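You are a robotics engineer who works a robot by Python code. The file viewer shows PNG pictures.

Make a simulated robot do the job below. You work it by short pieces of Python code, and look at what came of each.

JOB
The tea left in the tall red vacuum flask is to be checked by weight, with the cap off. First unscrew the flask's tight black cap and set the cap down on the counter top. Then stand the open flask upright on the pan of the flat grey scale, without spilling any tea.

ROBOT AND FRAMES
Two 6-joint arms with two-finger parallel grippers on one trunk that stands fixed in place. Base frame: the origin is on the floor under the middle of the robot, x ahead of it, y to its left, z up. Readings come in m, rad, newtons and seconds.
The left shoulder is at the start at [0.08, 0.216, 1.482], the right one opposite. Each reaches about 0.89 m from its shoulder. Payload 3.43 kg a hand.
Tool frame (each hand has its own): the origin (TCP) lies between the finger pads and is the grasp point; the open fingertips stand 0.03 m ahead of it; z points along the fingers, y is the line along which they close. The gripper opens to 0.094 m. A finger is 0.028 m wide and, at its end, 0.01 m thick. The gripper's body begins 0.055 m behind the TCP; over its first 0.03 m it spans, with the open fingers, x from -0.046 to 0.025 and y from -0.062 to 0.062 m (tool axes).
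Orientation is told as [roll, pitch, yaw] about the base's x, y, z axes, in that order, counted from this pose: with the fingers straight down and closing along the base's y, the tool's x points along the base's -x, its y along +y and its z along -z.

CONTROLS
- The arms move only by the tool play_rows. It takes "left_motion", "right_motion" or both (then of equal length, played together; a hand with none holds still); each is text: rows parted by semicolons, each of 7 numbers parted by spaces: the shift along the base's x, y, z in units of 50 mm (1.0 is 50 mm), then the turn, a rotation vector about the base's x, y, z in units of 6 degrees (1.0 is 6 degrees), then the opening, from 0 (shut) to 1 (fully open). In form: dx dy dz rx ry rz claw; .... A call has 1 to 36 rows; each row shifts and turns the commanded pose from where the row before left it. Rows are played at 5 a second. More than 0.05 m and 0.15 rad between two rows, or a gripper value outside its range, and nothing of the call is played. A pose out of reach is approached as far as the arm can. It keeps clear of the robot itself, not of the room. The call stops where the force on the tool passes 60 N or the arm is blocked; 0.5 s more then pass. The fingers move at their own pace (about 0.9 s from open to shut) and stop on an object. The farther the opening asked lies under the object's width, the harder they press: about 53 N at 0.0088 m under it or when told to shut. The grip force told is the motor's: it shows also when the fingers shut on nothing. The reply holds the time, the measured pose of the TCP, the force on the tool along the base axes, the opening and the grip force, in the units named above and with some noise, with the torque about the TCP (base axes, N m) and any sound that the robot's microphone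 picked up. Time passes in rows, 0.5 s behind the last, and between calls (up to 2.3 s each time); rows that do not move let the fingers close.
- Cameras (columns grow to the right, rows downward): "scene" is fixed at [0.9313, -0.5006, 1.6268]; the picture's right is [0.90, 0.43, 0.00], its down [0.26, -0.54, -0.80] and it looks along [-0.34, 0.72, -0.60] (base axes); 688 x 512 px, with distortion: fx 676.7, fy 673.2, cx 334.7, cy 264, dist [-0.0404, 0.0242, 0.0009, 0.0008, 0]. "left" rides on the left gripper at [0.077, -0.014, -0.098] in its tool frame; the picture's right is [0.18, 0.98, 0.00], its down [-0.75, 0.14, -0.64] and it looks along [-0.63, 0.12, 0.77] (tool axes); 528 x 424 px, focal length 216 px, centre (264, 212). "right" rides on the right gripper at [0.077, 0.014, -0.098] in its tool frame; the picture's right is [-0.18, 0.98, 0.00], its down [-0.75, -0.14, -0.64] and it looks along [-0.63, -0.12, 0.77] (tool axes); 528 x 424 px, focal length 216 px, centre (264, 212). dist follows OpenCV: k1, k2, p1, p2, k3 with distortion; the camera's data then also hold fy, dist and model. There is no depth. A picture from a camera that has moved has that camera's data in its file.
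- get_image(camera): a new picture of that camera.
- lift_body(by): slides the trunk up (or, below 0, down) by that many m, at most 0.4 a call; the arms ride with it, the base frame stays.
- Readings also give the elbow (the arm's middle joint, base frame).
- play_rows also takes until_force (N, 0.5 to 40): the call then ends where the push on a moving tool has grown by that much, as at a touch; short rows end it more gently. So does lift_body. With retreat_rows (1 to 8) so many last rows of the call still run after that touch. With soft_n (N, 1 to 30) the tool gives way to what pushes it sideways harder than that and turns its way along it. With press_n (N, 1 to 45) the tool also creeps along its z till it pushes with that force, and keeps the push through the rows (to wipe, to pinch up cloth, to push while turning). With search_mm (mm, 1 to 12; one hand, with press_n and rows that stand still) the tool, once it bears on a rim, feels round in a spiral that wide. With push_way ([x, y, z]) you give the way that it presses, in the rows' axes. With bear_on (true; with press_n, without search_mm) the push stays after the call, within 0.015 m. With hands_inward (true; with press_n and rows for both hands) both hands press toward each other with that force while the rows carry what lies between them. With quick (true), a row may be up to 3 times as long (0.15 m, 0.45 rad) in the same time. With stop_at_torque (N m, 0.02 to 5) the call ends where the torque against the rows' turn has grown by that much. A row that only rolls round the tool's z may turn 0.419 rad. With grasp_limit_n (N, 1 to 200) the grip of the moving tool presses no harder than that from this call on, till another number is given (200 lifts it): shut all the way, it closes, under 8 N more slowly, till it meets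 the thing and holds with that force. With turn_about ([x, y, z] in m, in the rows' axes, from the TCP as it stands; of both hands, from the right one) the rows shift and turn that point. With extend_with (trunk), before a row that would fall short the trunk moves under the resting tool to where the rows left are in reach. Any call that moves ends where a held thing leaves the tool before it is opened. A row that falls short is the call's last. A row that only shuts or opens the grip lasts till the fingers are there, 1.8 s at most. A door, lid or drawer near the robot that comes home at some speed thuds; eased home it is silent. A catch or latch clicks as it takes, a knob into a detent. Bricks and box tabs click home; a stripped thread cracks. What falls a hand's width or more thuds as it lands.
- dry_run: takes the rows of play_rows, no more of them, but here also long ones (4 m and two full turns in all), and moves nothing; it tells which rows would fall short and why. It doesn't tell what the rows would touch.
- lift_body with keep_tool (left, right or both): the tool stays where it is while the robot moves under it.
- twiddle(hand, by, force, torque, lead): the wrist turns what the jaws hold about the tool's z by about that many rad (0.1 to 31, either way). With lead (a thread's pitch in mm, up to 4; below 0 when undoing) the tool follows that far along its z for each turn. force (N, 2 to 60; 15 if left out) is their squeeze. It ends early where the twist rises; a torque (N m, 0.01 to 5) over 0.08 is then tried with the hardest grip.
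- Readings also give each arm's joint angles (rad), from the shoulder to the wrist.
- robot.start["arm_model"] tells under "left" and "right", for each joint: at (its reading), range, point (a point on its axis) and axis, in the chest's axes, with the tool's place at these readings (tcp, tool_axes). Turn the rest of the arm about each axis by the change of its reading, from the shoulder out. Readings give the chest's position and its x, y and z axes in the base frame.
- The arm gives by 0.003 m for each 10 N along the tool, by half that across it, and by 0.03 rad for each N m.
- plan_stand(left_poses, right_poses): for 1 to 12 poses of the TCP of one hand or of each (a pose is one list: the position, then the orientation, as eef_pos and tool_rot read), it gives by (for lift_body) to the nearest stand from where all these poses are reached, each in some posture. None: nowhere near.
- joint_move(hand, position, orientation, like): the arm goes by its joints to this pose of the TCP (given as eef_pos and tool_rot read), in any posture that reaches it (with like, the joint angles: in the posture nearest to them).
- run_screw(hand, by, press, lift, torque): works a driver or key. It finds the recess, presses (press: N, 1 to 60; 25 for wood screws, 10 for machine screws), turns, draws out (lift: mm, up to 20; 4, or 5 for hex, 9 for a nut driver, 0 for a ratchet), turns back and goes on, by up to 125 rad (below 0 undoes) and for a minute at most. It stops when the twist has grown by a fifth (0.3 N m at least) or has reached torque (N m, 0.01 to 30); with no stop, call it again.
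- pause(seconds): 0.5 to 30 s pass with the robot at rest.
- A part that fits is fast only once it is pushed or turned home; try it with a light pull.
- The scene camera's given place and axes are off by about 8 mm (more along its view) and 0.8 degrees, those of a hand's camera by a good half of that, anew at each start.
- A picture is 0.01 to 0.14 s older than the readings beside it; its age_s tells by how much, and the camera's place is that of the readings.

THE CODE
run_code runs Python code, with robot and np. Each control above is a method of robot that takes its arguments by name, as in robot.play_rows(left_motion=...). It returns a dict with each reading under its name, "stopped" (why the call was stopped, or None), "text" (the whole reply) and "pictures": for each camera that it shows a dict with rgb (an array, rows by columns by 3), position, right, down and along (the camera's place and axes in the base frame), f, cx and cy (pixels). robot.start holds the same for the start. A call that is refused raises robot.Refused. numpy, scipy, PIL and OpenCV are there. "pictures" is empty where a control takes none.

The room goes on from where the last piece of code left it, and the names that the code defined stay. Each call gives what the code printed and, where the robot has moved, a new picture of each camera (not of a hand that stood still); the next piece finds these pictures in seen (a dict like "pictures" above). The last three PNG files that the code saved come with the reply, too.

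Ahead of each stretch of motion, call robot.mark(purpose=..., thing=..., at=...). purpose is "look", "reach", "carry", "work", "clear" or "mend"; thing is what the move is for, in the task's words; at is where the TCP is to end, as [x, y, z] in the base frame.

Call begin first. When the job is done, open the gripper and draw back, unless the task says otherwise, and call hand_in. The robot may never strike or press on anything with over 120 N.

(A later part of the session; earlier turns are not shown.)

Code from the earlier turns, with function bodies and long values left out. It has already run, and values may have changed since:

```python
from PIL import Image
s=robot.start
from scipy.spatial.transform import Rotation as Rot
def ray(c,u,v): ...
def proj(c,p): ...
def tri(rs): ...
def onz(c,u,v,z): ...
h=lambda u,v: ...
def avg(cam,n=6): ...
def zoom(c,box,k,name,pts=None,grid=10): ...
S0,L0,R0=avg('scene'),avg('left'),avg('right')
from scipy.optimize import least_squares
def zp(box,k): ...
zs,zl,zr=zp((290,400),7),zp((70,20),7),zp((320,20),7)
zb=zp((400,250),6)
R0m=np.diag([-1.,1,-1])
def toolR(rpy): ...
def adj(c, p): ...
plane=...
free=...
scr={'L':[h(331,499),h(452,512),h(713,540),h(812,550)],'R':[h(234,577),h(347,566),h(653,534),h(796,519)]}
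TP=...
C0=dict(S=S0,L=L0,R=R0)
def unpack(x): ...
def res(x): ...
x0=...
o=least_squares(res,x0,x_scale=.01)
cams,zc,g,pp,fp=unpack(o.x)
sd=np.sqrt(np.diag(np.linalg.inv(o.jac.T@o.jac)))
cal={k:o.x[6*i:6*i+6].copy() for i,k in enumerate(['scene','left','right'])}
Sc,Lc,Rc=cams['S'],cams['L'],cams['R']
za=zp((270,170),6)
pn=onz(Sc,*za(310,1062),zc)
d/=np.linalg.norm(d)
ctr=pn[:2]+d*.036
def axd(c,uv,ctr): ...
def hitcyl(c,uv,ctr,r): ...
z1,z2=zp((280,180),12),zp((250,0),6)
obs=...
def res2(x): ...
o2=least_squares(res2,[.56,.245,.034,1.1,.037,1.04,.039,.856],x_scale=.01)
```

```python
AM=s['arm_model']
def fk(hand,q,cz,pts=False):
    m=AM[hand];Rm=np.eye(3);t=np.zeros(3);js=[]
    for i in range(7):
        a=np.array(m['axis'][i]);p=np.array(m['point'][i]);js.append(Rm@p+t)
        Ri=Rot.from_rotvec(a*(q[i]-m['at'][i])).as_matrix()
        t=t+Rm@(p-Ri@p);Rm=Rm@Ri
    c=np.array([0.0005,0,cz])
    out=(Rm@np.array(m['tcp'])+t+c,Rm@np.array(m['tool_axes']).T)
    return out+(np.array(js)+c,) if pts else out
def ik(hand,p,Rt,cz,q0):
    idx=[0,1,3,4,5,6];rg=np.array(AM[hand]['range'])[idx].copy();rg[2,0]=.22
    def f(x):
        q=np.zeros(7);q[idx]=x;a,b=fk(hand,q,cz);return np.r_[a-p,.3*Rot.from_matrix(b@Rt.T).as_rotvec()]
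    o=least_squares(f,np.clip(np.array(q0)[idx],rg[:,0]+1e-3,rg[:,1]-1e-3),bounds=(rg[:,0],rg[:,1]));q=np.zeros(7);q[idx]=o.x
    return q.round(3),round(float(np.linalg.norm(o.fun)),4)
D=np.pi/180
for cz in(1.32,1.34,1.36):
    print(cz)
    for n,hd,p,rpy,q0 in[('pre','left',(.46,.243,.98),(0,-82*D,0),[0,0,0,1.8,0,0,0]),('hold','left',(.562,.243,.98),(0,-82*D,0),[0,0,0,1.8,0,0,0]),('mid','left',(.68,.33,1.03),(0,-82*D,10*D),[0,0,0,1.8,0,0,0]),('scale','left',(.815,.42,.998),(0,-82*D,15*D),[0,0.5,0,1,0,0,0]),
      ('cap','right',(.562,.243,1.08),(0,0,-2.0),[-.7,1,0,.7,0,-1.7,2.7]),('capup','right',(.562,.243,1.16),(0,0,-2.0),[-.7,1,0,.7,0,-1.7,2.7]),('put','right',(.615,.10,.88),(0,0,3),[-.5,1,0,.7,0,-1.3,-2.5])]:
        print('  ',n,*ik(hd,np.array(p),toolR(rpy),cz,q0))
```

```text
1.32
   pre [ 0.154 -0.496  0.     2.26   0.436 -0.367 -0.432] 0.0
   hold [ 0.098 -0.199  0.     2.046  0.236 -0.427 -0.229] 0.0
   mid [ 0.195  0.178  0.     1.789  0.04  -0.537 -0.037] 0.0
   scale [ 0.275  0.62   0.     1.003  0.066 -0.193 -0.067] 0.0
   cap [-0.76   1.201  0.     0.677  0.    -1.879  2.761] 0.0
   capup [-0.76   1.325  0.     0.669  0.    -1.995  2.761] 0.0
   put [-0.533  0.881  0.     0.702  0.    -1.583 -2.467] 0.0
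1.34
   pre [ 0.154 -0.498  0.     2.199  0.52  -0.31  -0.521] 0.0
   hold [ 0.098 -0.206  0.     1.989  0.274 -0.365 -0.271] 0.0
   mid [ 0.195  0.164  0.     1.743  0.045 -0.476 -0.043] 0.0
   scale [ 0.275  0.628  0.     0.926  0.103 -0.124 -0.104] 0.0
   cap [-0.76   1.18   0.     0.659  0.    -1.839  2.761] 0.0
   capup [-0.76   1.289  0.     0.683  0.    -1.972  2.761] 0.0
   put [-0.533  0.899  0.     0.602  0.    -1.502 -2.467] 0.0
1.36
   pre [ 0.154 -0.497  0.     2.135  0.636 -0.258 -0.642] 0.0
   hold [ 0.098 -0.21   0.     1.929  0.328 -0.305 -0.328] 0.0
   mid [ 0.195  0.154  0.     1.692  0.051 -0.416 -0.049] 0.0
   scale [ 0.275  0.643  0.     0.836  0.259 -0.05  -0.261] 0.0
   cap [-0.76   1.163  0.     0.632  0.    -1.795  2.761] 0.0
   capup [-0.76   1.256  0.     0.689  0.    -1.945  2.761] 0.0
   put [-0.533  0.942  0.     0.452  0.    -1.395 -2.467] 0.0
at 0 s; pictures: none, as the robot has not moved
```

```python
st=s
def pose(hd,r=None):
    r=r or st;return np.array(r[hd+'_eef_pos']),toolR(r[hd+'_tool_rot'])
def rows_from(p0,R0_,poses,claw):
    out=[];p,Rm=p0,R0_
    for i,(q,Q) in enumerate(poses):
        c=claw[i] if hasattr(claw,'__len__') else claw
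        out.append(' '.join('%.4f'%v for v in np.r_[(q-p)/.05,Rot.from_matrix(Q@Rm.T).as_rotvec()/(6*D),c]));p,Rm=q,Q
    return '; '.join(out)
ease=lambda t:t*t*(3-2*t)
def slerp(A,B,t): return Rot.from_rotvec(t*Rot.from_matrix(B@A.T).as_rotvec()).as_matrix()@A
def bez(ps,t):
    ps=[np.array(p,float) for p in ps]
    while len(ps)>1: ps=[a+(b-a)*t for a,b in zip(ps,ps[1:])]
    return ps[0]
def path(hd,ctrl,Rt,n,claw):
    p0,A=pose(hd);Rt=A if Rt is None else Rt
    return rows_from(p0,A,[(bez([p0]+list(ctrl),ease(i/n)),slerp(A,Rt,ease(i/n))) for i in range(1,n+1)],claw)
F=np.array([.562,.243])
RL=toolR((0,-82*D,3.3*D))
n=24
lm=path('left',[(.52,.23,1.19),(.45,.2365,1.16)],RL,n,1)
rm=path('right',[(.745,-.08,1.19),(.70,.115,1.30),(.562,.243,1.305)],toolR((0,0,-2.1)),n,1)
print(robot.dry_run(left_motion=lm,right_motion=rm)['text'])
p0,A=pose('right');q=s['right_joint angles']
for t in np.linspace(0,1,9):
    p=bez([p0,(.745,-.08,1.19),(.70,.115,1.30),(.562,.243,1.305)],t);q,e=ik('right',p,toolR((0,0,-2.1*t)),1.481,q);print(p,q,e)
p0,A=pose('left');q=s['left_joint angles']
for t in np.linspace(0,1,9):
    p=bez([p0,(.52,.23,1.19),(.45,.2365,1.16)],t);q,e=ik('left',p,slerp(A,RL,t),1.481,q);print(p,q,e,fk('left',q,1.481,True)[2][3])
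```

```text
left hand would fall short: row 2, 4 (row 2: joint 5 at its end (1 is at the shoulder); short by 0.004 m and 0.017 rad; another posture of the arm reaches the last pose; with extend_with the robot looks for a place from which the rows are in reach)
[ 0.682  -0.2159  1.1617] [ 0.001  0.852  0.     1.14   0.    -1.992 -0.   ] 0.0
[ 0.7006 -0.1624  1.1758] [-0.085  0.939  0.     1.013  0.    -1.952  0.348] 0.0
[ 0.7092 -0.1049  1.1953] [-0.174  1.022  0.     0.907  0.    -1.929  0.699] 0.0
[ 0.7081 -0.0447  1.2182] [-0.265  1.099  0.     0.819  0.    -1.918  1.053] 0.0
[0.6974 0.0165 1.2421] [-0.359  1.17   0.     0.746  0.    -1.917  1.41 ] 0.0
[0.6772 0.0774 1.2649] [-0.456  1.232  0.     0.688  0.    -1.921  1.769] 0.0
[0.6478 0.1364 1.2845] [-0.555  1.278  0.     0.652  0.    -1.93   2.13 ] 0.0
[0.6094 0.1921 1.2986] [-0.656  1.302  0.     0.646  0.    -1.949  2.494] 0.0
[0.562 0.243 1.305] [-0.76   1.296  0.     0.681  0.    -1.977  2.861] 0.0
[0.6826 0.2144 1.1703] [-0.002  0.864  0.     1.144 -0.    -2.007  0.002] 0.0007 [0.3797 0.215  1.2741]
[0.6434 0.2182 1.1744] [ 0.003  0.651  0.     1.546 -0.006 -2.007  0.   ] 0.0064 [0.3292 0.2163 1.2155]
[0.6071 0.2216 1.177 ] [ 0.008  0.479  0.     1.853 -0.01  -1.975 -0.002] 0.0 [0.28   0.2172 1.1767]
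[0.5737 0.2248 1.1781] [ 0.013  0.308  0.     2.083 -0.013 -1.855 -0.002] 0.0 [0.2253 0.2175 1.1471]
[0.5432 0.2277 1.1776] [ 0.02   0.13   0.     2.255 -0.014 -1.67  -0.002] 0.0 [0.1638 0.2173 1.1267]
[0.5155 0.2303 1.1755] [ 0.027 -0.058  0.     2.367 -0.014 -1.416 -0.   ] 0.0 [0.0961 0.216  1.1173]
[0.4908 0.2327 1.1719] [ 0.036 -0.245  0.     2.417 -0.012 -1.099  0.002] 0.0 [0.0282 0.2137 1.1206]
[0.4689 0.2347 1.1667] [ 0.045 -0.409  0.     2.404 -0.01  -0.743  0.005] 0.0 [-0.0299  0.2106  1.1339]
[0.45   0.2365 1.16  ] [ 0.055 -0.526  0.     2.336 -0.008 -0.38   0.007] 0.0 [-0.0696  0.2074  1.1491]
at 0 s; pictures: scene
```

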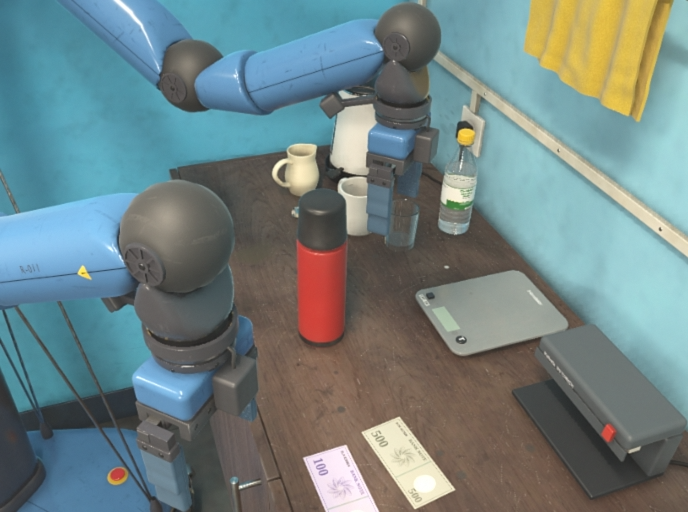

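```python
lm=path('left',[(.675,.22,1.17),(.52,.23,1.195),(.46,.237,1.16)],RL,n,1)
t=robot.dry_run(left_motion=lm,right_motion=rm)['text'];print(t)
if 'would fall short' not in t:
    robot.mark(purpose='reach',thing='red vacuum flask and its black cap',at=[.46,.237,1.16])
    st=robot.play_rows(left_motion=lm,right_motion=rm);print(st['text'])
```

```text
every row is in reach
time_s: 5.2
left_eef_pos: [0.4602, 0.2382, 1.1591]
left_tool_rot: [0.006, -1.431, 0.051]
left_wrist_force: [-0.3, 0.6, -1.0]
left_wrist_torque: [0.0, 0.0, 0.03]
left_width: 0.0939
left_grasp_force: 0.0
left_joint angles: [0.061, -0.494, 0.0, 2.318, 0.012, -0.394, -0.012]
left_elbow: [-0.0595, 0.2079, 1.1467]
right_eef_pos: [0.561, 0.2433, 1.3061]
right_tool_rot: [0.0, -0.001, -2.095]
right_wrist_force: [-0.4, 0.2, 0.6]
right_wrist_torque: [-0.03, 0.04, 0.0]
right_width: 0.0939
right_grasp_force: 0.1
right_joint angles: [-0.763, 1.299, 0.0, 0.677, -0.002, -1.976, 2.855]
right_elbow: [0.3404, 0.0317, 1.4215]
left joints allow a turn about the tool's z of: [2.967, -2.967]
right joints allow a turn about the tool's z of: [0.0, -5.76]
trunk travel left (down, up): [-0.813, 0.027]
chest position: [0.0015, -0.0004, 1.4811]
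chest axes: [[1.0, 0.0, -0.0002], [0.0, 1.0, -0.0002], [0.0002, 0.0002, 1.0]]
at 5 s; pictures: scene, right, left
```

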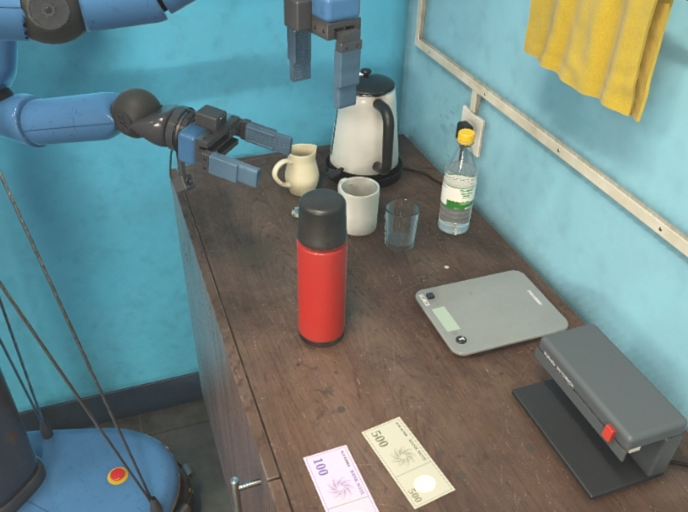

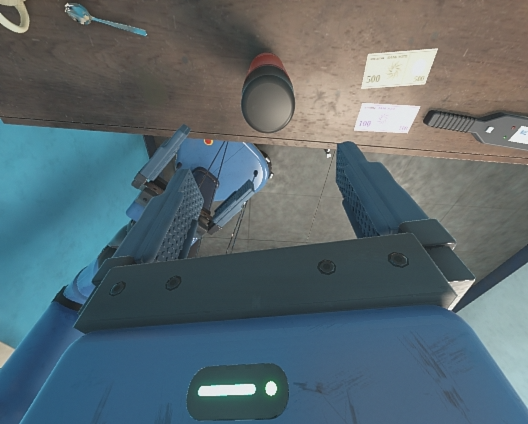

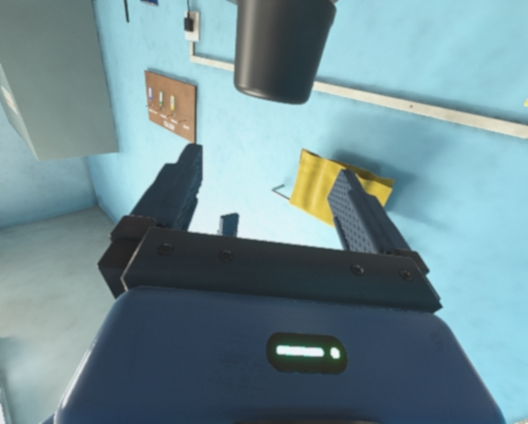

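```python
def cam(k,n=4): return adj(avg(k,n),cal[k])
def circ(c,r,z,n=48): a=np.linspace(0,2*np.pi,n,endpoint=False);return np.c_[c[0]+r*np.cos(a),c[1]+r*np.sin(a),np.full(n,z)]
st1=st
S1r,L1r,R1r=avg('scene',4),avg('left',4),avg('right',4)
S1,L1,R1=adj(S1r,cal['scene']),adj(L1r,cal['left']),adj(R1r,cal['right'])
mod=np.r_[circ(F,.0345,1.107),circ(F,.0375,1.045),circ(F,.038,.856)]
zoom(L1,(220,0,350,115),8,'a.png',proj(L1,mod))
zoom(R1,(225,35,450,145),6,'b.png',proj(R1,np.r_[mod,np.c_[pp,np.full(len(pp),zc)]]))
def tips(hd,r=None):
    p,A=pose(hd,r);w=(r or st)[hd+'_width']/2
    return np.array([p+A@np.array([x,sy*(w+dy),.03]) for x in(-.014,.014) for sy in(-1,1) for dy in(0,.01)])
zoom(S1,(160,50,380,210),6,'c.png',proj(S1,np.r_[tips('left'),tips('right')]))
```

```text
at 5 s; pictures: a.png, b.png, c.png
```

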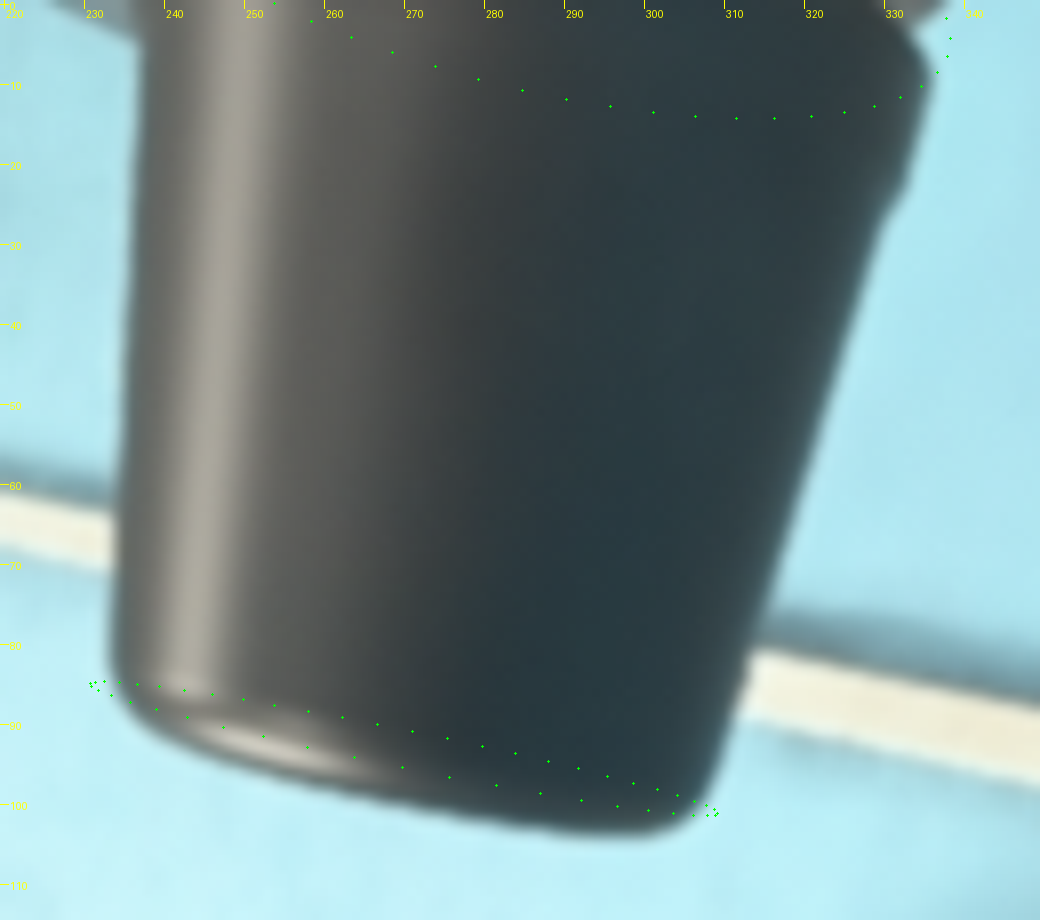

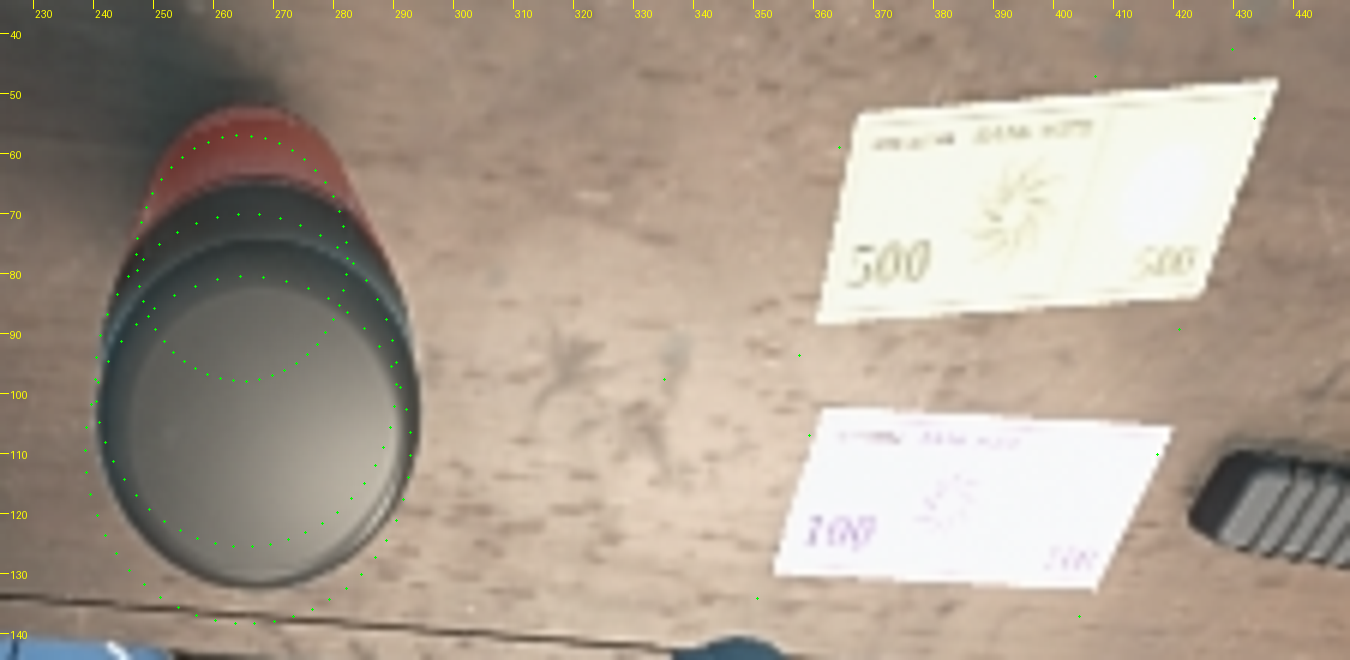

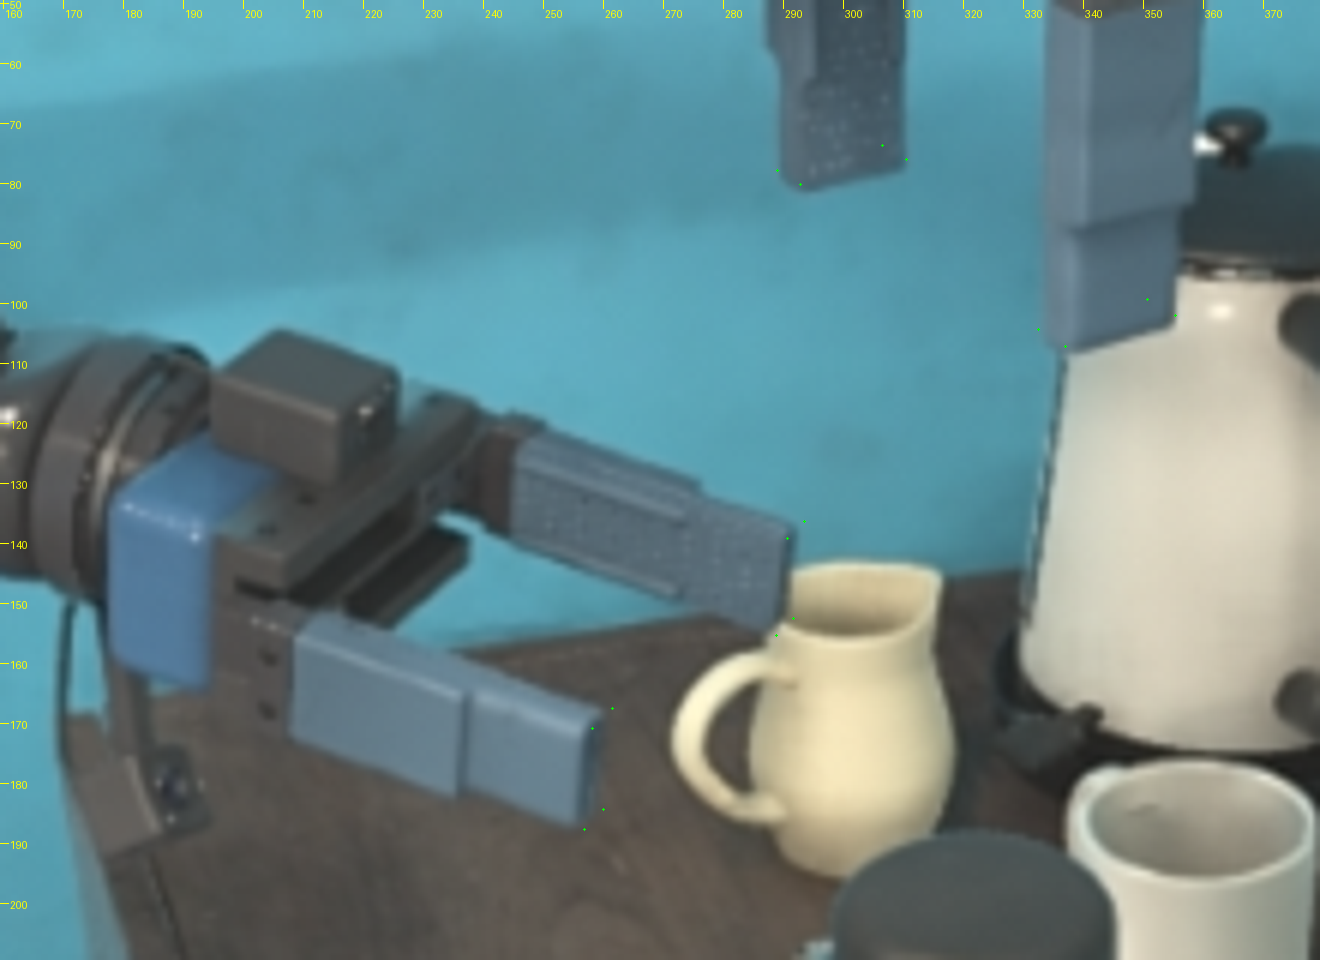

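```python
V=dict(S=('scene',S0),L=('left',L0),R=('right',R0),L1=('left',L1r),R1=('right',R1r))
zr1,zl1,zs1=zp((225,35),6),zp((220,0),8),zp((160,50),6)
for i,q in enumerate([(773,574),(822,409),(1097,591),(1173,427),(817,325),(857,115),(1203,296),(1279,78),(677,354)]): plane[i]['R1']=zr1(*q)
# circles: 0 cap top (widest, under the fillet), 1 cap bottom, 2 red bottom
cobs=[(0,'S',obs[0][2]),(0,'L',obs[1][2]),(1,'S',obs[2][2]),(1,'L',obs[3][2]),(2,'S',obs[4][2]),(2,'L',obs[5][2]),
(0,'R1',[zr1(*q) for q in[(102,460),(128,525),(180,573),(255,591),(335,567),(390,515),(416,450)]]),
(1,'R1',[zr1(*q) for q in[(140,235),(190,193),(255,176),(320,192),(375,245)]]),
(2,'R1',[zr1(*q) for q in[(165,160),(200,121),(250,106),(300,120),(335,165)]])]
# silhouettes: (part, view, pts)
sobs=[('cap','L1',[zl1(*q) for q in[(136,100),(124,350),(108,640),(862,290),(800,500),(716,760)]]),('cap','S',[z1(*q) for q in[(222,320),(213,570),(796,320),(804,570)]]),('body','S',[za(*q) for q in[(163,520),(168,900),(463,520),(452,900)]])]
pl,Al=pose('left',st1);pr,Ar=pose('right',st1)
def nearest(ps,uv): return ps[np.argmin(np.linalg.norm(proj(S1,ps)-uv,axis=1))]
known=[(nearest(tips('right',st1),zs1(*q)),zs1(*q)) for q in[(802,192),(908,167),(1068,354),(1176,324)]]+[(nearest(tips('left',st1),zs1(*q)),zs1(*q)) for q in[(580,828),(588,726),(798,521)]]
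def bundle():
    vs=[k for k in V if k!='S']
    n0=23;n1=n0+2*len(plane);n2=n1+3*len(free);n3=n2+8
    def un(x):
        cl={k:x[6*i:6*i+6] for i,k in enumerate(['scene','left','right'])}
        cs={'S':adj(S0,cl['scene'])}
        for i,k in enumerate(vs): cs[k]=adj(V[k][1],cl[V[k][0]]+x[n3+6*i:n3+6*i+6])
        return cl,cs,x[18],x[19:23],x[n0:n1].reshape(-1,2),x[n1:n2].reshape(-1,3),x[n2:n3]
    def rs(x):
        cl,cs,zc,g,pp,fp,f=un(x);r=list(x[:6]/np.array([.005,.005,.008,.009,.009,.009]))
        for i in(1,2): r+=list(x[6*i:6*i+6]/np.array([.003,.003,.004,.006,.006,.006]))
        r+=list(x[n3:]/np.tile([.0007]*3+[.0015]*3,len(vs)))
        for m,p in zip(plane,pp):
            for k,uv in m.items(): r+=list((proj(cs[k],np.r_[p,zc])[0]-uv)/.4)
        for m,p in zip(free,fp):
            for k,uv in m.items(): r+=list((proj(cs[k],p)[0]-uv)/.6)
        r+=list((fp[[0,3,4,5,6],2]-fp[[0,3,4,5,6],2].mean())/.0007)
        for k in 'LR':
            for y,uv in zip((-g[0],-g[1],g[1],g[0]),scr[k]): r+=list((proj(adj(V[k][1],cl[V[k][0]]),TP[k][0]+TP[k][1]@np.array([g[2],y,g[3]]))[0]-uv)/.8)
        for p,uv in known: r+=list((proj(cs['S'],p)[0]-uv)/1.)
        for i,k,pts in cobs:
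            for uv in pts: r.append((np.linalg.norm(onz(cs[k],*uv,f[3+2*i])[:2]-f[:2])-f[2+2*i])/.0012)
        for part,k,pts in sobs:
            for uv in pts:
                o,dd=ray(cs[k],*uv);p=o+dd*((f[:2]-o[:2])@dd[:2])/(dd[:2]@dd[:2])
                rr=f[6] if part=='body' else f[2]+(f[4]-.001-f[2])*(p[2]-f[3])/(f[5]-f[3])
                r.append((np.linalg.norm(p[:2]-f[:2])-rr)/.0007)
        return np.array(r)
    x0=np.r_[o.x,o2.x,np.zeros(6*len(vs))]
    b=least_squares(rs,x0,x_scale=.01);sd=np.sqrt(np.diag(np.linalg.inv(b.jac.T@b.jac)))
    print(b.cost,len(b.fun)-len(x0),b.x[:18].reshape(3,6),b.x[n3:].reshape(-1,6),'zc',b.x[18],sd[18],'flask',b.x[n2:n3],sd[n2:n3],b.x[19:23],sep='\n')
    return un(b.x)
cal,cs,zc,g,pp,fp,fl=bundle();print(fp)
```

```text
43.31871797628804
155
[[-0.0018  0.0057 -0.0077 -0.0074  0.0088 -0.0166]
 [-0.0023  0.0036 -0.0076 -0.0147  0.0041  0.0055]
 [-0.0015  0.0006  0.0011 -0.0064  0.0004 -0.0031]]
[[ 0.0002 -0.0005 -0.0002 -0.0007  0.0004  0.0001]
 [ 0.     -0.0001 -0.     -0.0001  0.0008 -0.0004]
 [-0.0001  0.0002 -0.0002 -0.     -0.0001 -0.0001]
 [ 0.0001  0.0007  0.0002 -0.0004 -0.0007  0.0003]]
zc
0.8459731512589369
0.0023035239665319903
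flask
[0.5651 0.243  0.0342 1.1086 0.038  1.0462 0.0387 0.8613]
[0.0007 0.0012 0.0003 0.0012 0.0003 0.0015 0.0003 0.0022]
[ 0.0339  0.0185  0.031  -0.0696]
[[0.7852 0.3136 0.864 ]
 [0.7027 0.3951 0.8679]
 [0.8879 0.2507 0.8534]
 [0.7164 0.3646 0.864 ]
 [0.7334 0.3838 0.8639]
 [0.776  0.341  0.8637]
 [0.7597 0.3219 0.8639]]
at 5 s; pictures: none, as the robot has not moved
```

```python
F=fl[:2].copy()
robot.mark(purpose='reach',thing='red vacuum flask and its black cap',at=[.46,.238,1.02])
st=robot.lift_body(by=-.14);print(st['text'])
st2=st
L2r,R2r=avg('left',4),avg('right',4);L2,R2=adj(L2r,cal['left']),adj(R2r,cal['right']);S2=cam('scene')
mod=np.r_[circ(F,fl[2],fl[3]),circ(F,fl[4],fl[5]),circ(F,fl[6],fl[7]),circ(F,fl[6],.98)]
zoom(L2,(180,0,400,240),4,'a.png',proj(L2,mod))
zoom(R2,(180,10,360,220),5,'b.png',proj(R2,mod))
zoom(S2,(0,0,688,512),2,'c.png',proj(S2,mod),grid=0)
```

```text
time_s: 7.5
left_eef_pos: [0.46, 0.2375, 1.0197]
left_tool_rot: [0.008, -1.431, 0.051]
left_wrist_force: [1.1, 0.2, -0.2]
left_wrist_torque: [-0.02, -0.03, 0.0]
left_width: 0.0939
left_grasp_force: 0.1
left_joint angles: [0.065, -0.494, 0.0, 2.318, 0.017, -0.394, -0.017]
left_elbow: [-0.0579, 0.2089, 1.0051]
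right_eef_pos: [0.5619, 0.2433, 1.166]
right_tool_rot: [0.0, -0.001, -2.095]
right_wrist_force: [0.0, 0.9, 0.4]
right_wrist_torque: [0.01, -0.01, 0.02]
right_width: 0.0939
right_grasp_force: 0.1
right_joint angles: [-0.761, 1.299, 0.0, 0.677, -0.002, -1.977, 2.855]
right_elbow: [0.3389, 0.0305, 1.2815]
trunk travel left (down, up): [-0.673, 0.167]
chest position: [0.0003, 0.0002, 1.3413]
chest axes: [[1.0, 0.0, 0.0], [0.0, 1.0, 0.0], [0.0, 0.0, 1.0]]
at 7 s; pictures: scene, right, left, a.png, b.png, c.png
```

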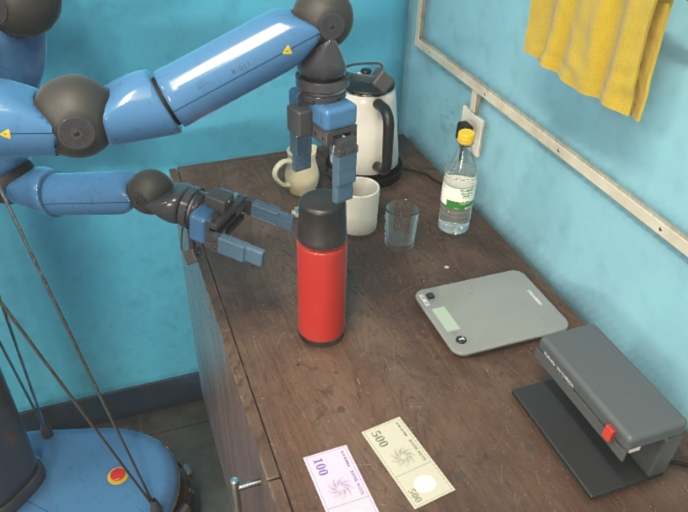

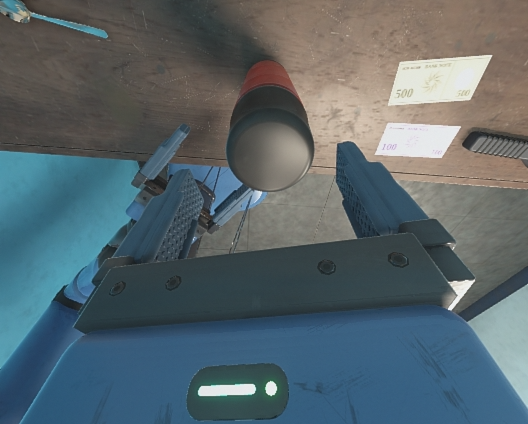

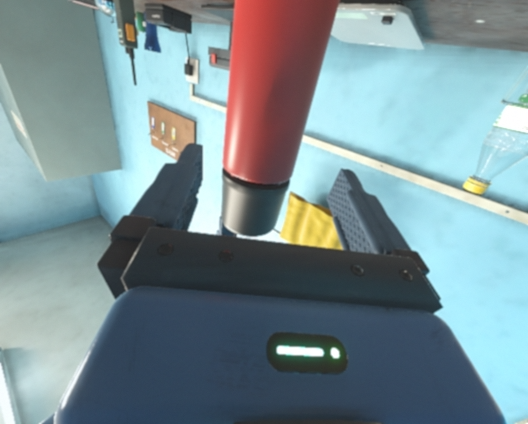

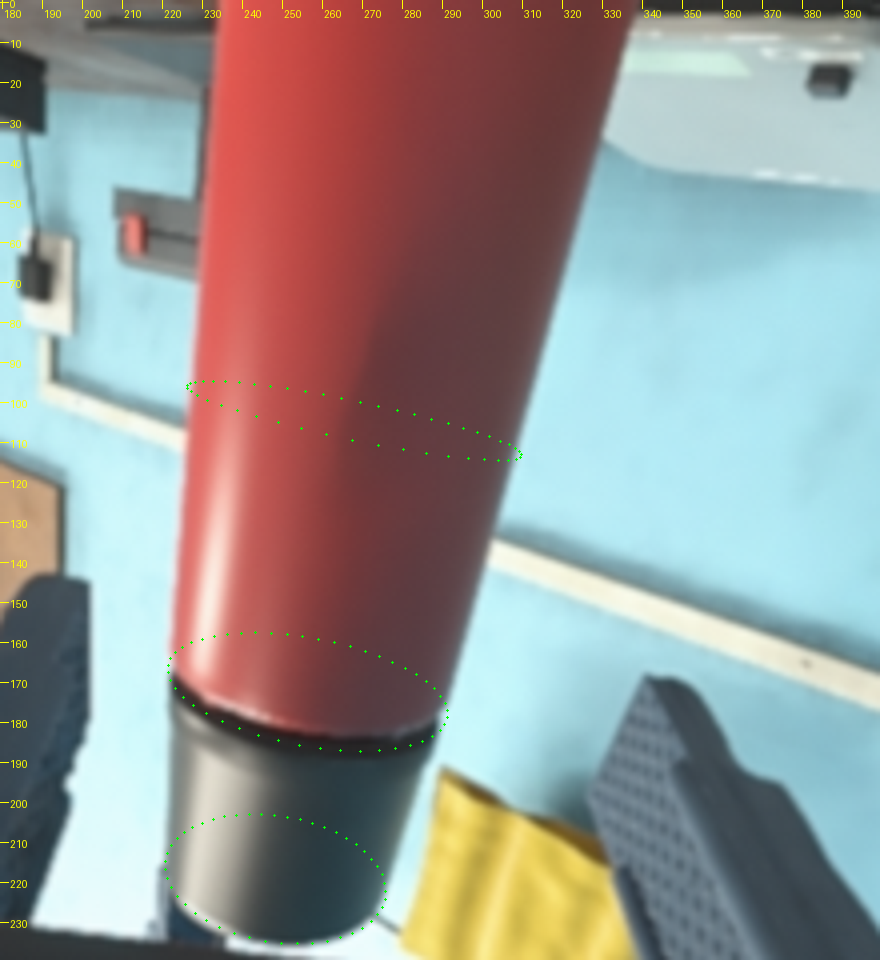

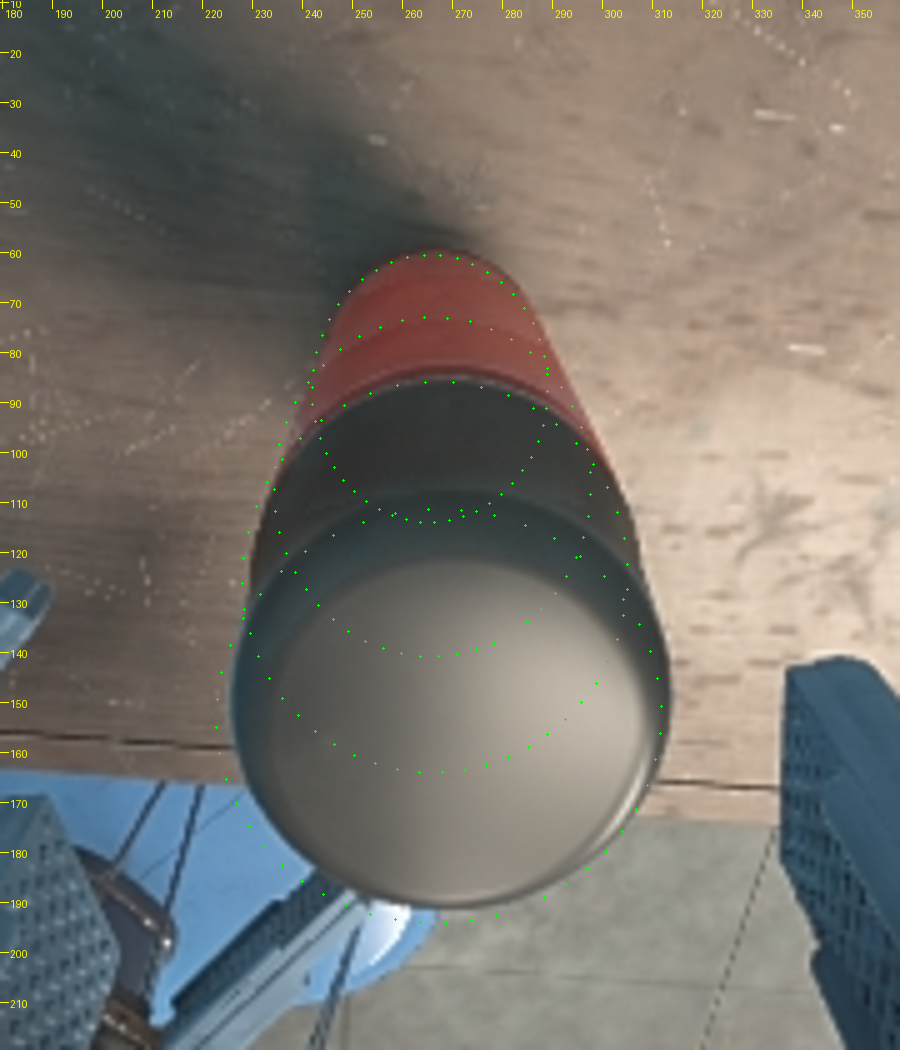

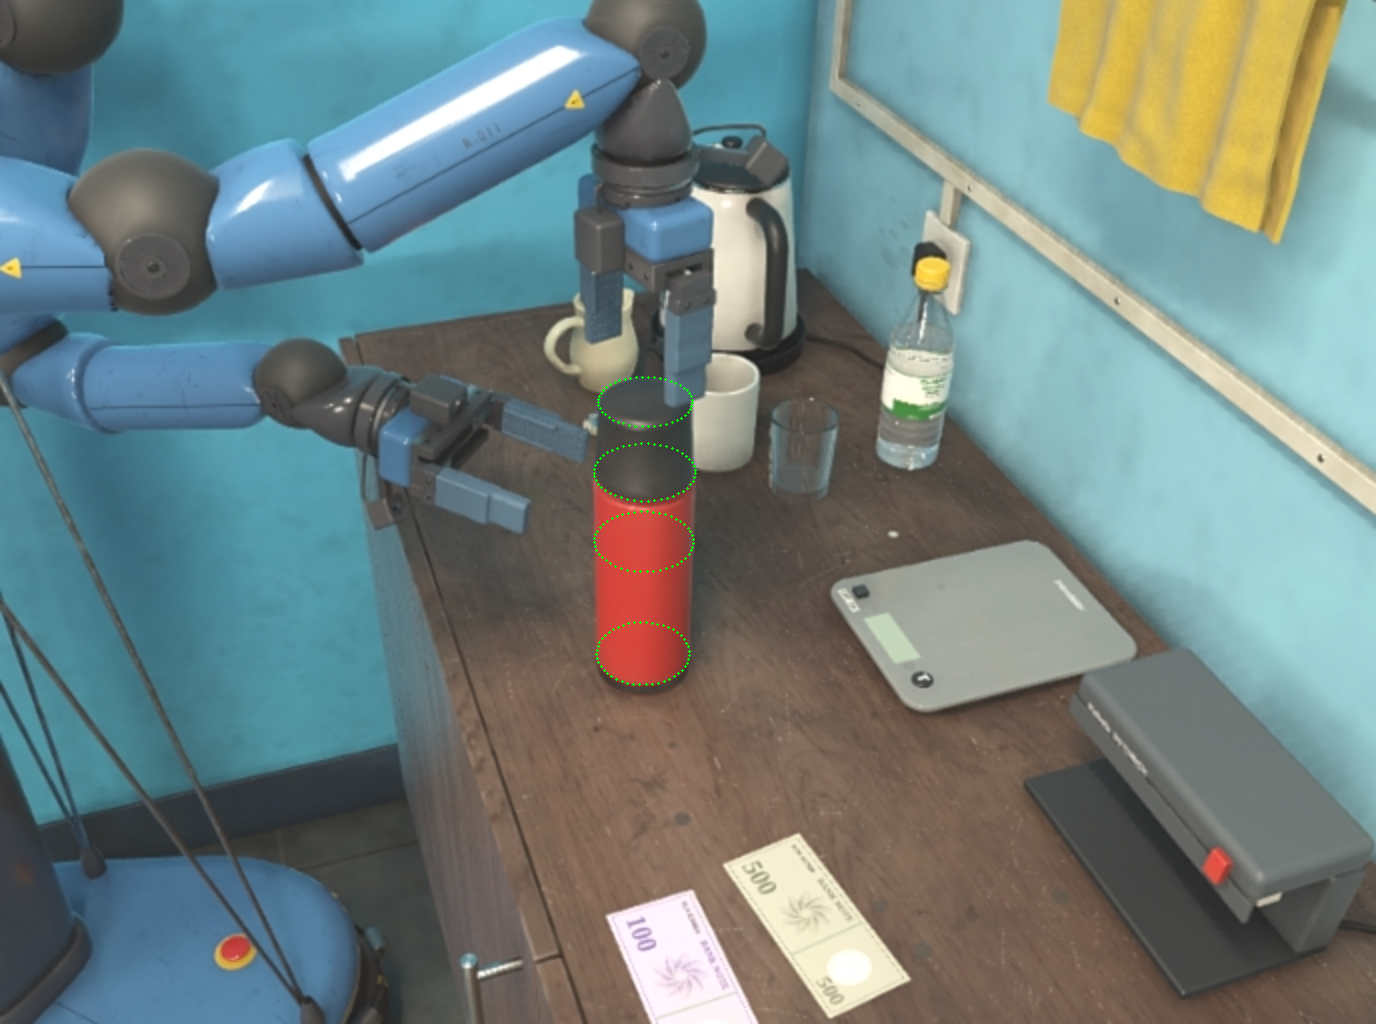

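```python
F=np.array([.566,.243])
n=11
lm=path('left',[(.495,.239,.987),(F[0],F[1],.98)],RL,n,1)+'; 0 0 0 0 0 0 1; 0 0 0 0 0 0 0'
rm=path('right',[(F[0],F[1],1.15),(F[0],F[1],1.09)],toolR((0,0,-2.095)),n,1)+'; 0 0 0 0 0 0 1; 0 0 0 0 0 0 1'
robot.mark(purpose='reach',thing='red vacuum flask and its black cap',at=[F[0],F[1],.98])
st=robot.play_rows(left_motion=lm,right_motion=rm);print(st['text'])
R3r=avg('right',4);R3=adj(R3r,cal['right']);S3=cam('scene')
mod=np.r_[circ(F,.0335,1.108),circ(F,fl[4],fl[5]),circ(F,fl[6],fl[7])]
zoom(R3,(120,40,420,300),4,'b.png',proj(R3,mod))
zoom(S3,(200,110,420,360),4,'c.png',proj(S3,mod))
```

```text
time_s: 11.1
left_eef_pos: [0.5665, 0.2425, 0.9813]
left_tool_rot: [-0.027, -1.433, 0.082]
left_wrist_force: [0.0, -2.5, 1.0]
left_mean force: [0.12, -1.33, 0.89]
left_wrist_torque: [-0.1, -0.07, 0.02]
left_width: 0.0776
left_grasp_force: 52.5
left_joint angles: [0.059, -0.197, 0.0, 1.976, 0.01, -0.347, -0.007]
left_elbow: [0.0463, 0.2146, 0.9794]
right_eef_pos: [0.5657, 0.2423, 1.0901]
right_tool_rot: [-0.005, 0.001, -2.099]
right_wrist_force: [0.3, -0.6, -0.3]
right_mean force: [-0.07, -0.01, 0.02]
right_wrist_torque: [0.03, 0.0, -0.01]
right_width: 0.0939
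right_grasp_force: 0.1
right_joint angles: [-0.756, 1.21, 0.0, 0.625, 0.003, -1.834, 2.857]
right_elbow: [0.3353, 0.0254, 1.2494]
left joints allow a turn about the tool's z of: [2.967, -2.967]
right joints allow a turn about the tool's z of: [0.0, -5.76]
trunk travel left (down, up): [-0.673, 0.167]
chest position: [0.0, -0.0009, 1.3418]
chest axes: [[1.0, -0.0001, -0.0001], [0.0001, 1.0, 0.0004], [0.0001, -0.0004, 1.0]]
at 11 s; pictures: scene, right, left, b.png, c.png
```

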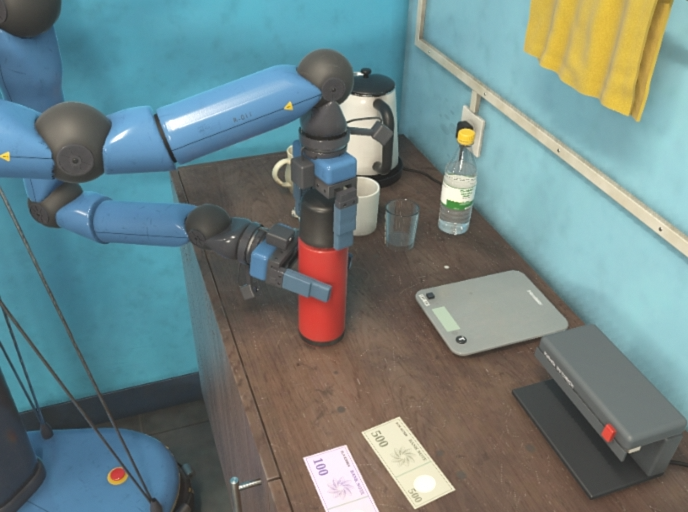

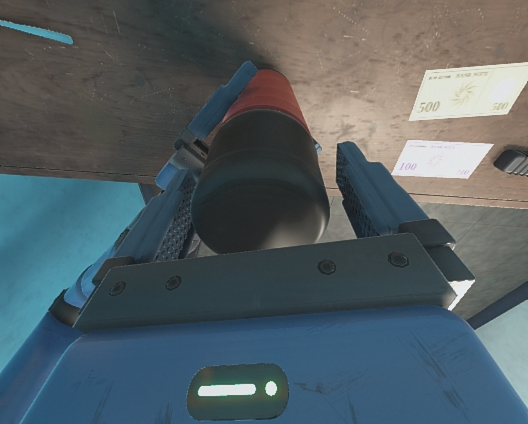

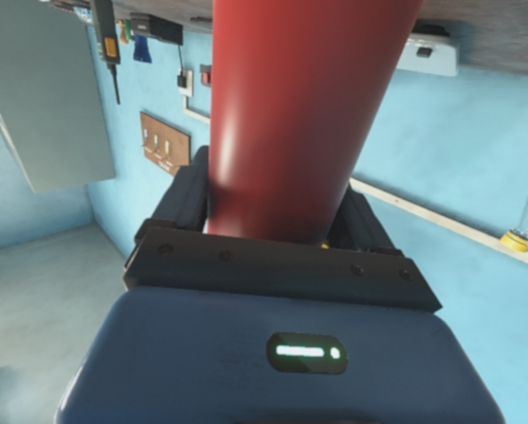

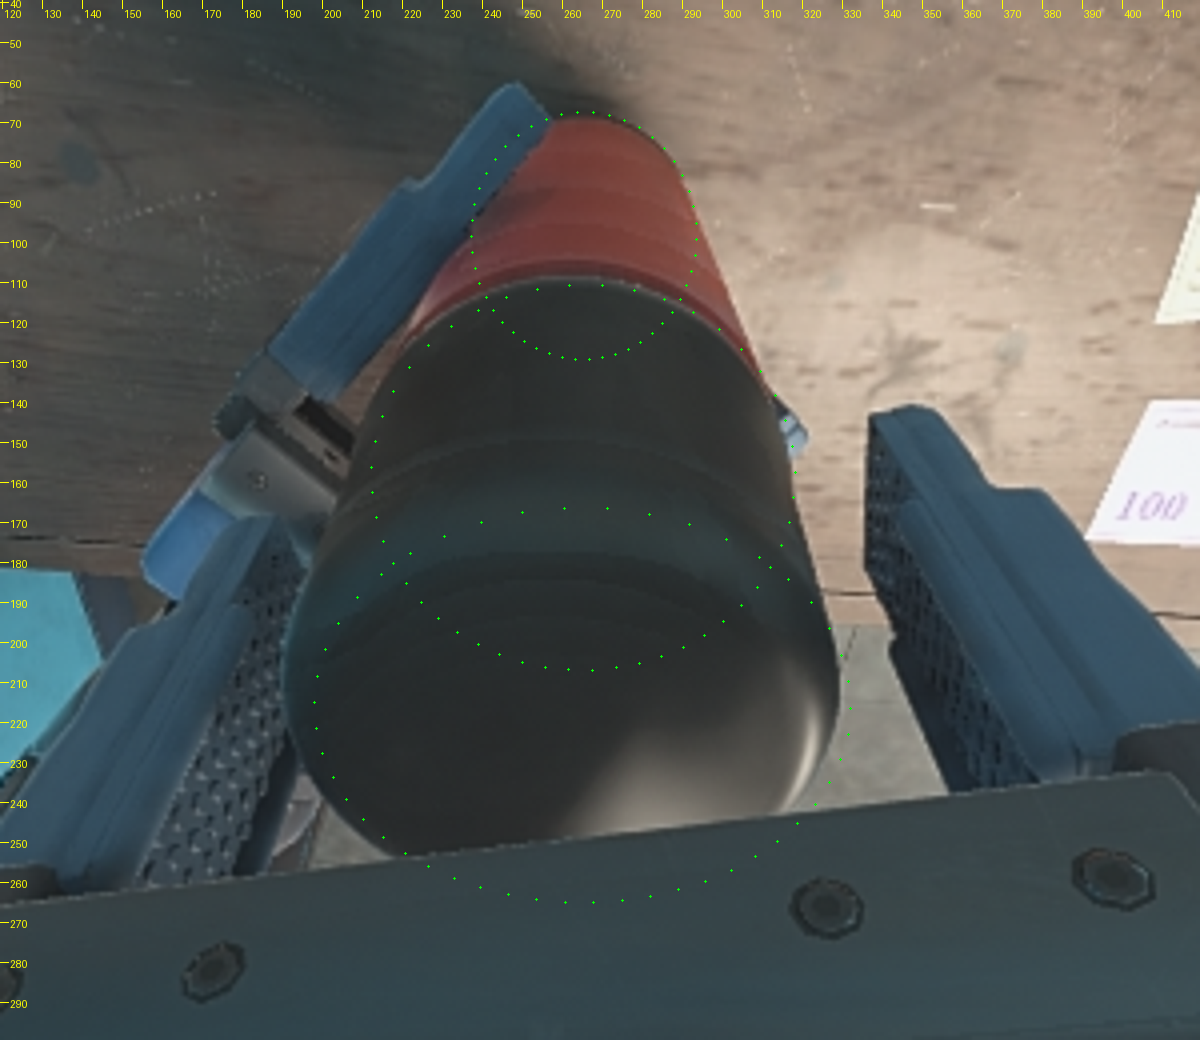

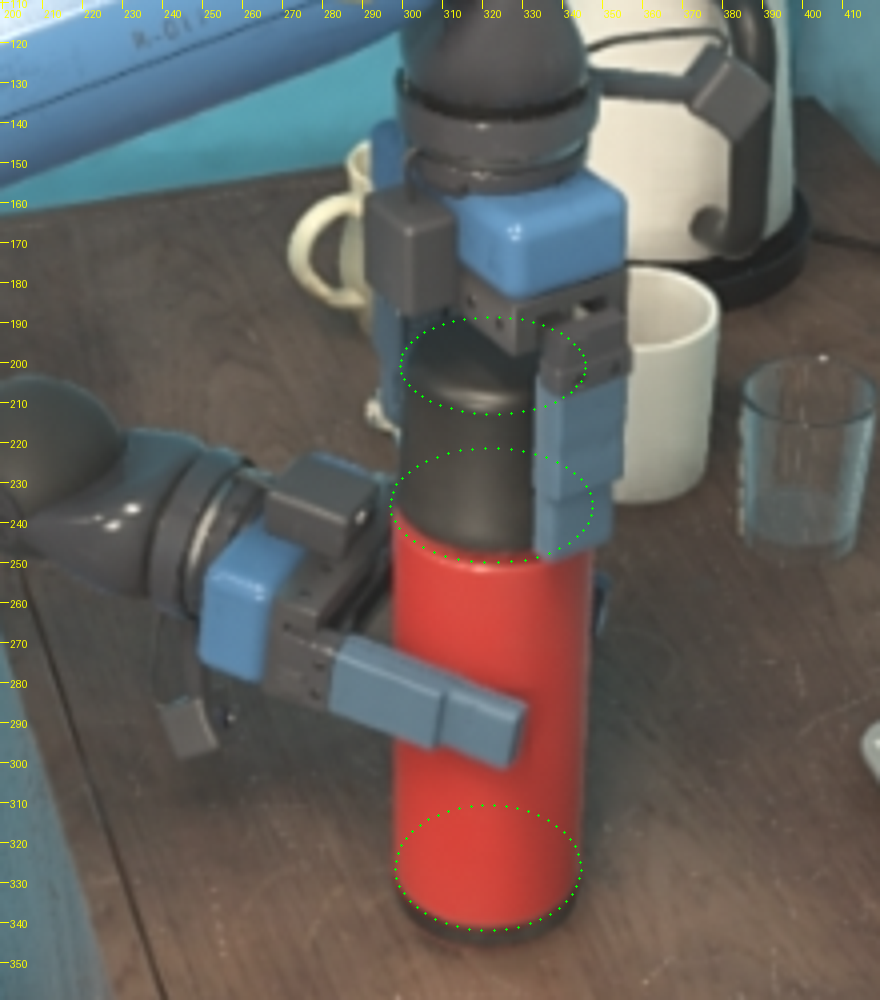

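```python
st3=st
L3r=avg('left',4);L3=adj(L3r,cal['left'])
def rededges(c,rows,u0,u1):
    im=c['rgb'].astype(float);out=[]
    for v in rows:
        g_=im[v,u0:u1,0]-im[v,u0:u1,1];m=np.where(g_>12)[0];lum=im[v,:,1]
        e=[]
        for u,sg in((m[0]+u0,-1),(m[-1]+u0,1)):
            w=np.arange(u-4,u+5);gr=np.clip(sg*(lum[w+1]-lum[w-1]),0,None)**2;e.append((w*gr).sum()/gr.sum())
        out.append((v,*e))
    return np.array(out)
def sil(c,E,r=.039):
    for v,a,b in E:
        o_,d1=ray(c,a,v);_,d2=ray(c,b,v)
        out=[]
        for d_ in(d1,d2):
            p=o_+d_*((F-o_[:2])@d_[:2])/(d_[:2]@d_[:2]);out+=[np.linalg.norm(p[:2]-F),p[2]]
        print(v,np.array(out))
print('before');sil(L2,rededges(L2,[45,80,120,150],200,360))
print('after');sil(L3,rededges(L3,[50,80,100,135],190,440))
a=Image.fromarray(S2['rgb']).crop((285,180,360,355)).resize((450,1050),Image.BICUBIC);b=Image.fromarray(S3['rgb']).crop((285,180,360,355)).resize((450,1050),Image.BICUBIC)
im=Image.new('RGB',(900,1050));im.paste(a,(0,0));im.paste(b,(450,0));im.save('a.png')
def fitc(c,pts,z):
    Q=np.array([onz(c,*uv,z)[:2] for uv in pts])
    o_=least_squares(lambda x:np.linalg.norm(Q-x[:2],axis=1)-x[2],[*F,.035]);return o_.x,(o_.fun*1000).round(1)
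z3=zp((120,40),4);z2_=zp((180,10),5)
for z in(1.104,1.108):
    print('top now',fitc(R3,[z3(*q) for q in[(283,680),(297,760),(335,820),(390,856),(790,806),(828,750),(841,690),(300,595),(832,625)]],z))
    print('top before',fitc(R2,[z2_(*q) for q in[(229,700),(255,805),(340,885),(450,910),(570,872),(645,795),(672,700),(650,595),(250,605)]],z))
print('lip now',fitc(R3,[z3(*q) for q in[(400,358),(440,317),(500,287),(575,276),(650,287),(710,318),(755,368)]],1.048))
print('lip before',fitc(R2,[z2_(*q) for q in[(285,455),(320,415),(375,386),(440,374),(510,387),(565,422),(603,466)]],1.048))
```

```text
before
45.0 [0.0402 0.9437 0.0374 0.93  ]
80.0 [0.0377 0.9675 0.0374 0.954 ]
120.0 [0.0376 1.0001 0.0372 0.9862]
150.0 [0.0378 1.0289 0.0371 1.0146]
after
50.0 [0.0368 0.9134 0.0388 0.901 ]
80.0 [0.0404 0.9245 0.0388 0.9106]
100.0 [0.0363 0.9317 0.0388 0.9177]
135.0 [0.036  0.9472 0.0384 0.9319]
top now (array([0.5626, 0.2439, 0.0365]), array([-0.9, -0.3,  0.8,  0.2, -0.7, -0.2,  0.1,  0.2,  0.7]))
top before (array([0.5668, 0.2424, 0.035 ]), array([-0.5,  0. ,  0.3,  0.3, -0.3, -0.2, -0.2,  0.5,  0.1]))
top now (array([0.5652, 0.2466, 0.0347]), array([-0.8, -0.3,  0.8,  0.2, -0.6, -0.2,  0.1,  0.2,  0.6]))
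top before (array([0.568 , 0.244 , 0.0341]), array([-0.4,  0. ,  0.3,  0.3, -0.3, -0.2, -0.2,  0.4,  0.1]))
lip now (array([0.5665, 0.2459, 0.0375]), array([-0. ,  0.1, -0. , -0.2,  0.1,  0.2, -0.1]))
lip before (array([0.5669, 0.2442, 0.0375]), array([-0.1,  0.2, -0.1, -0. ,  0. , -0.1,  0.1]))
at 11 s; pictures: a.png
```

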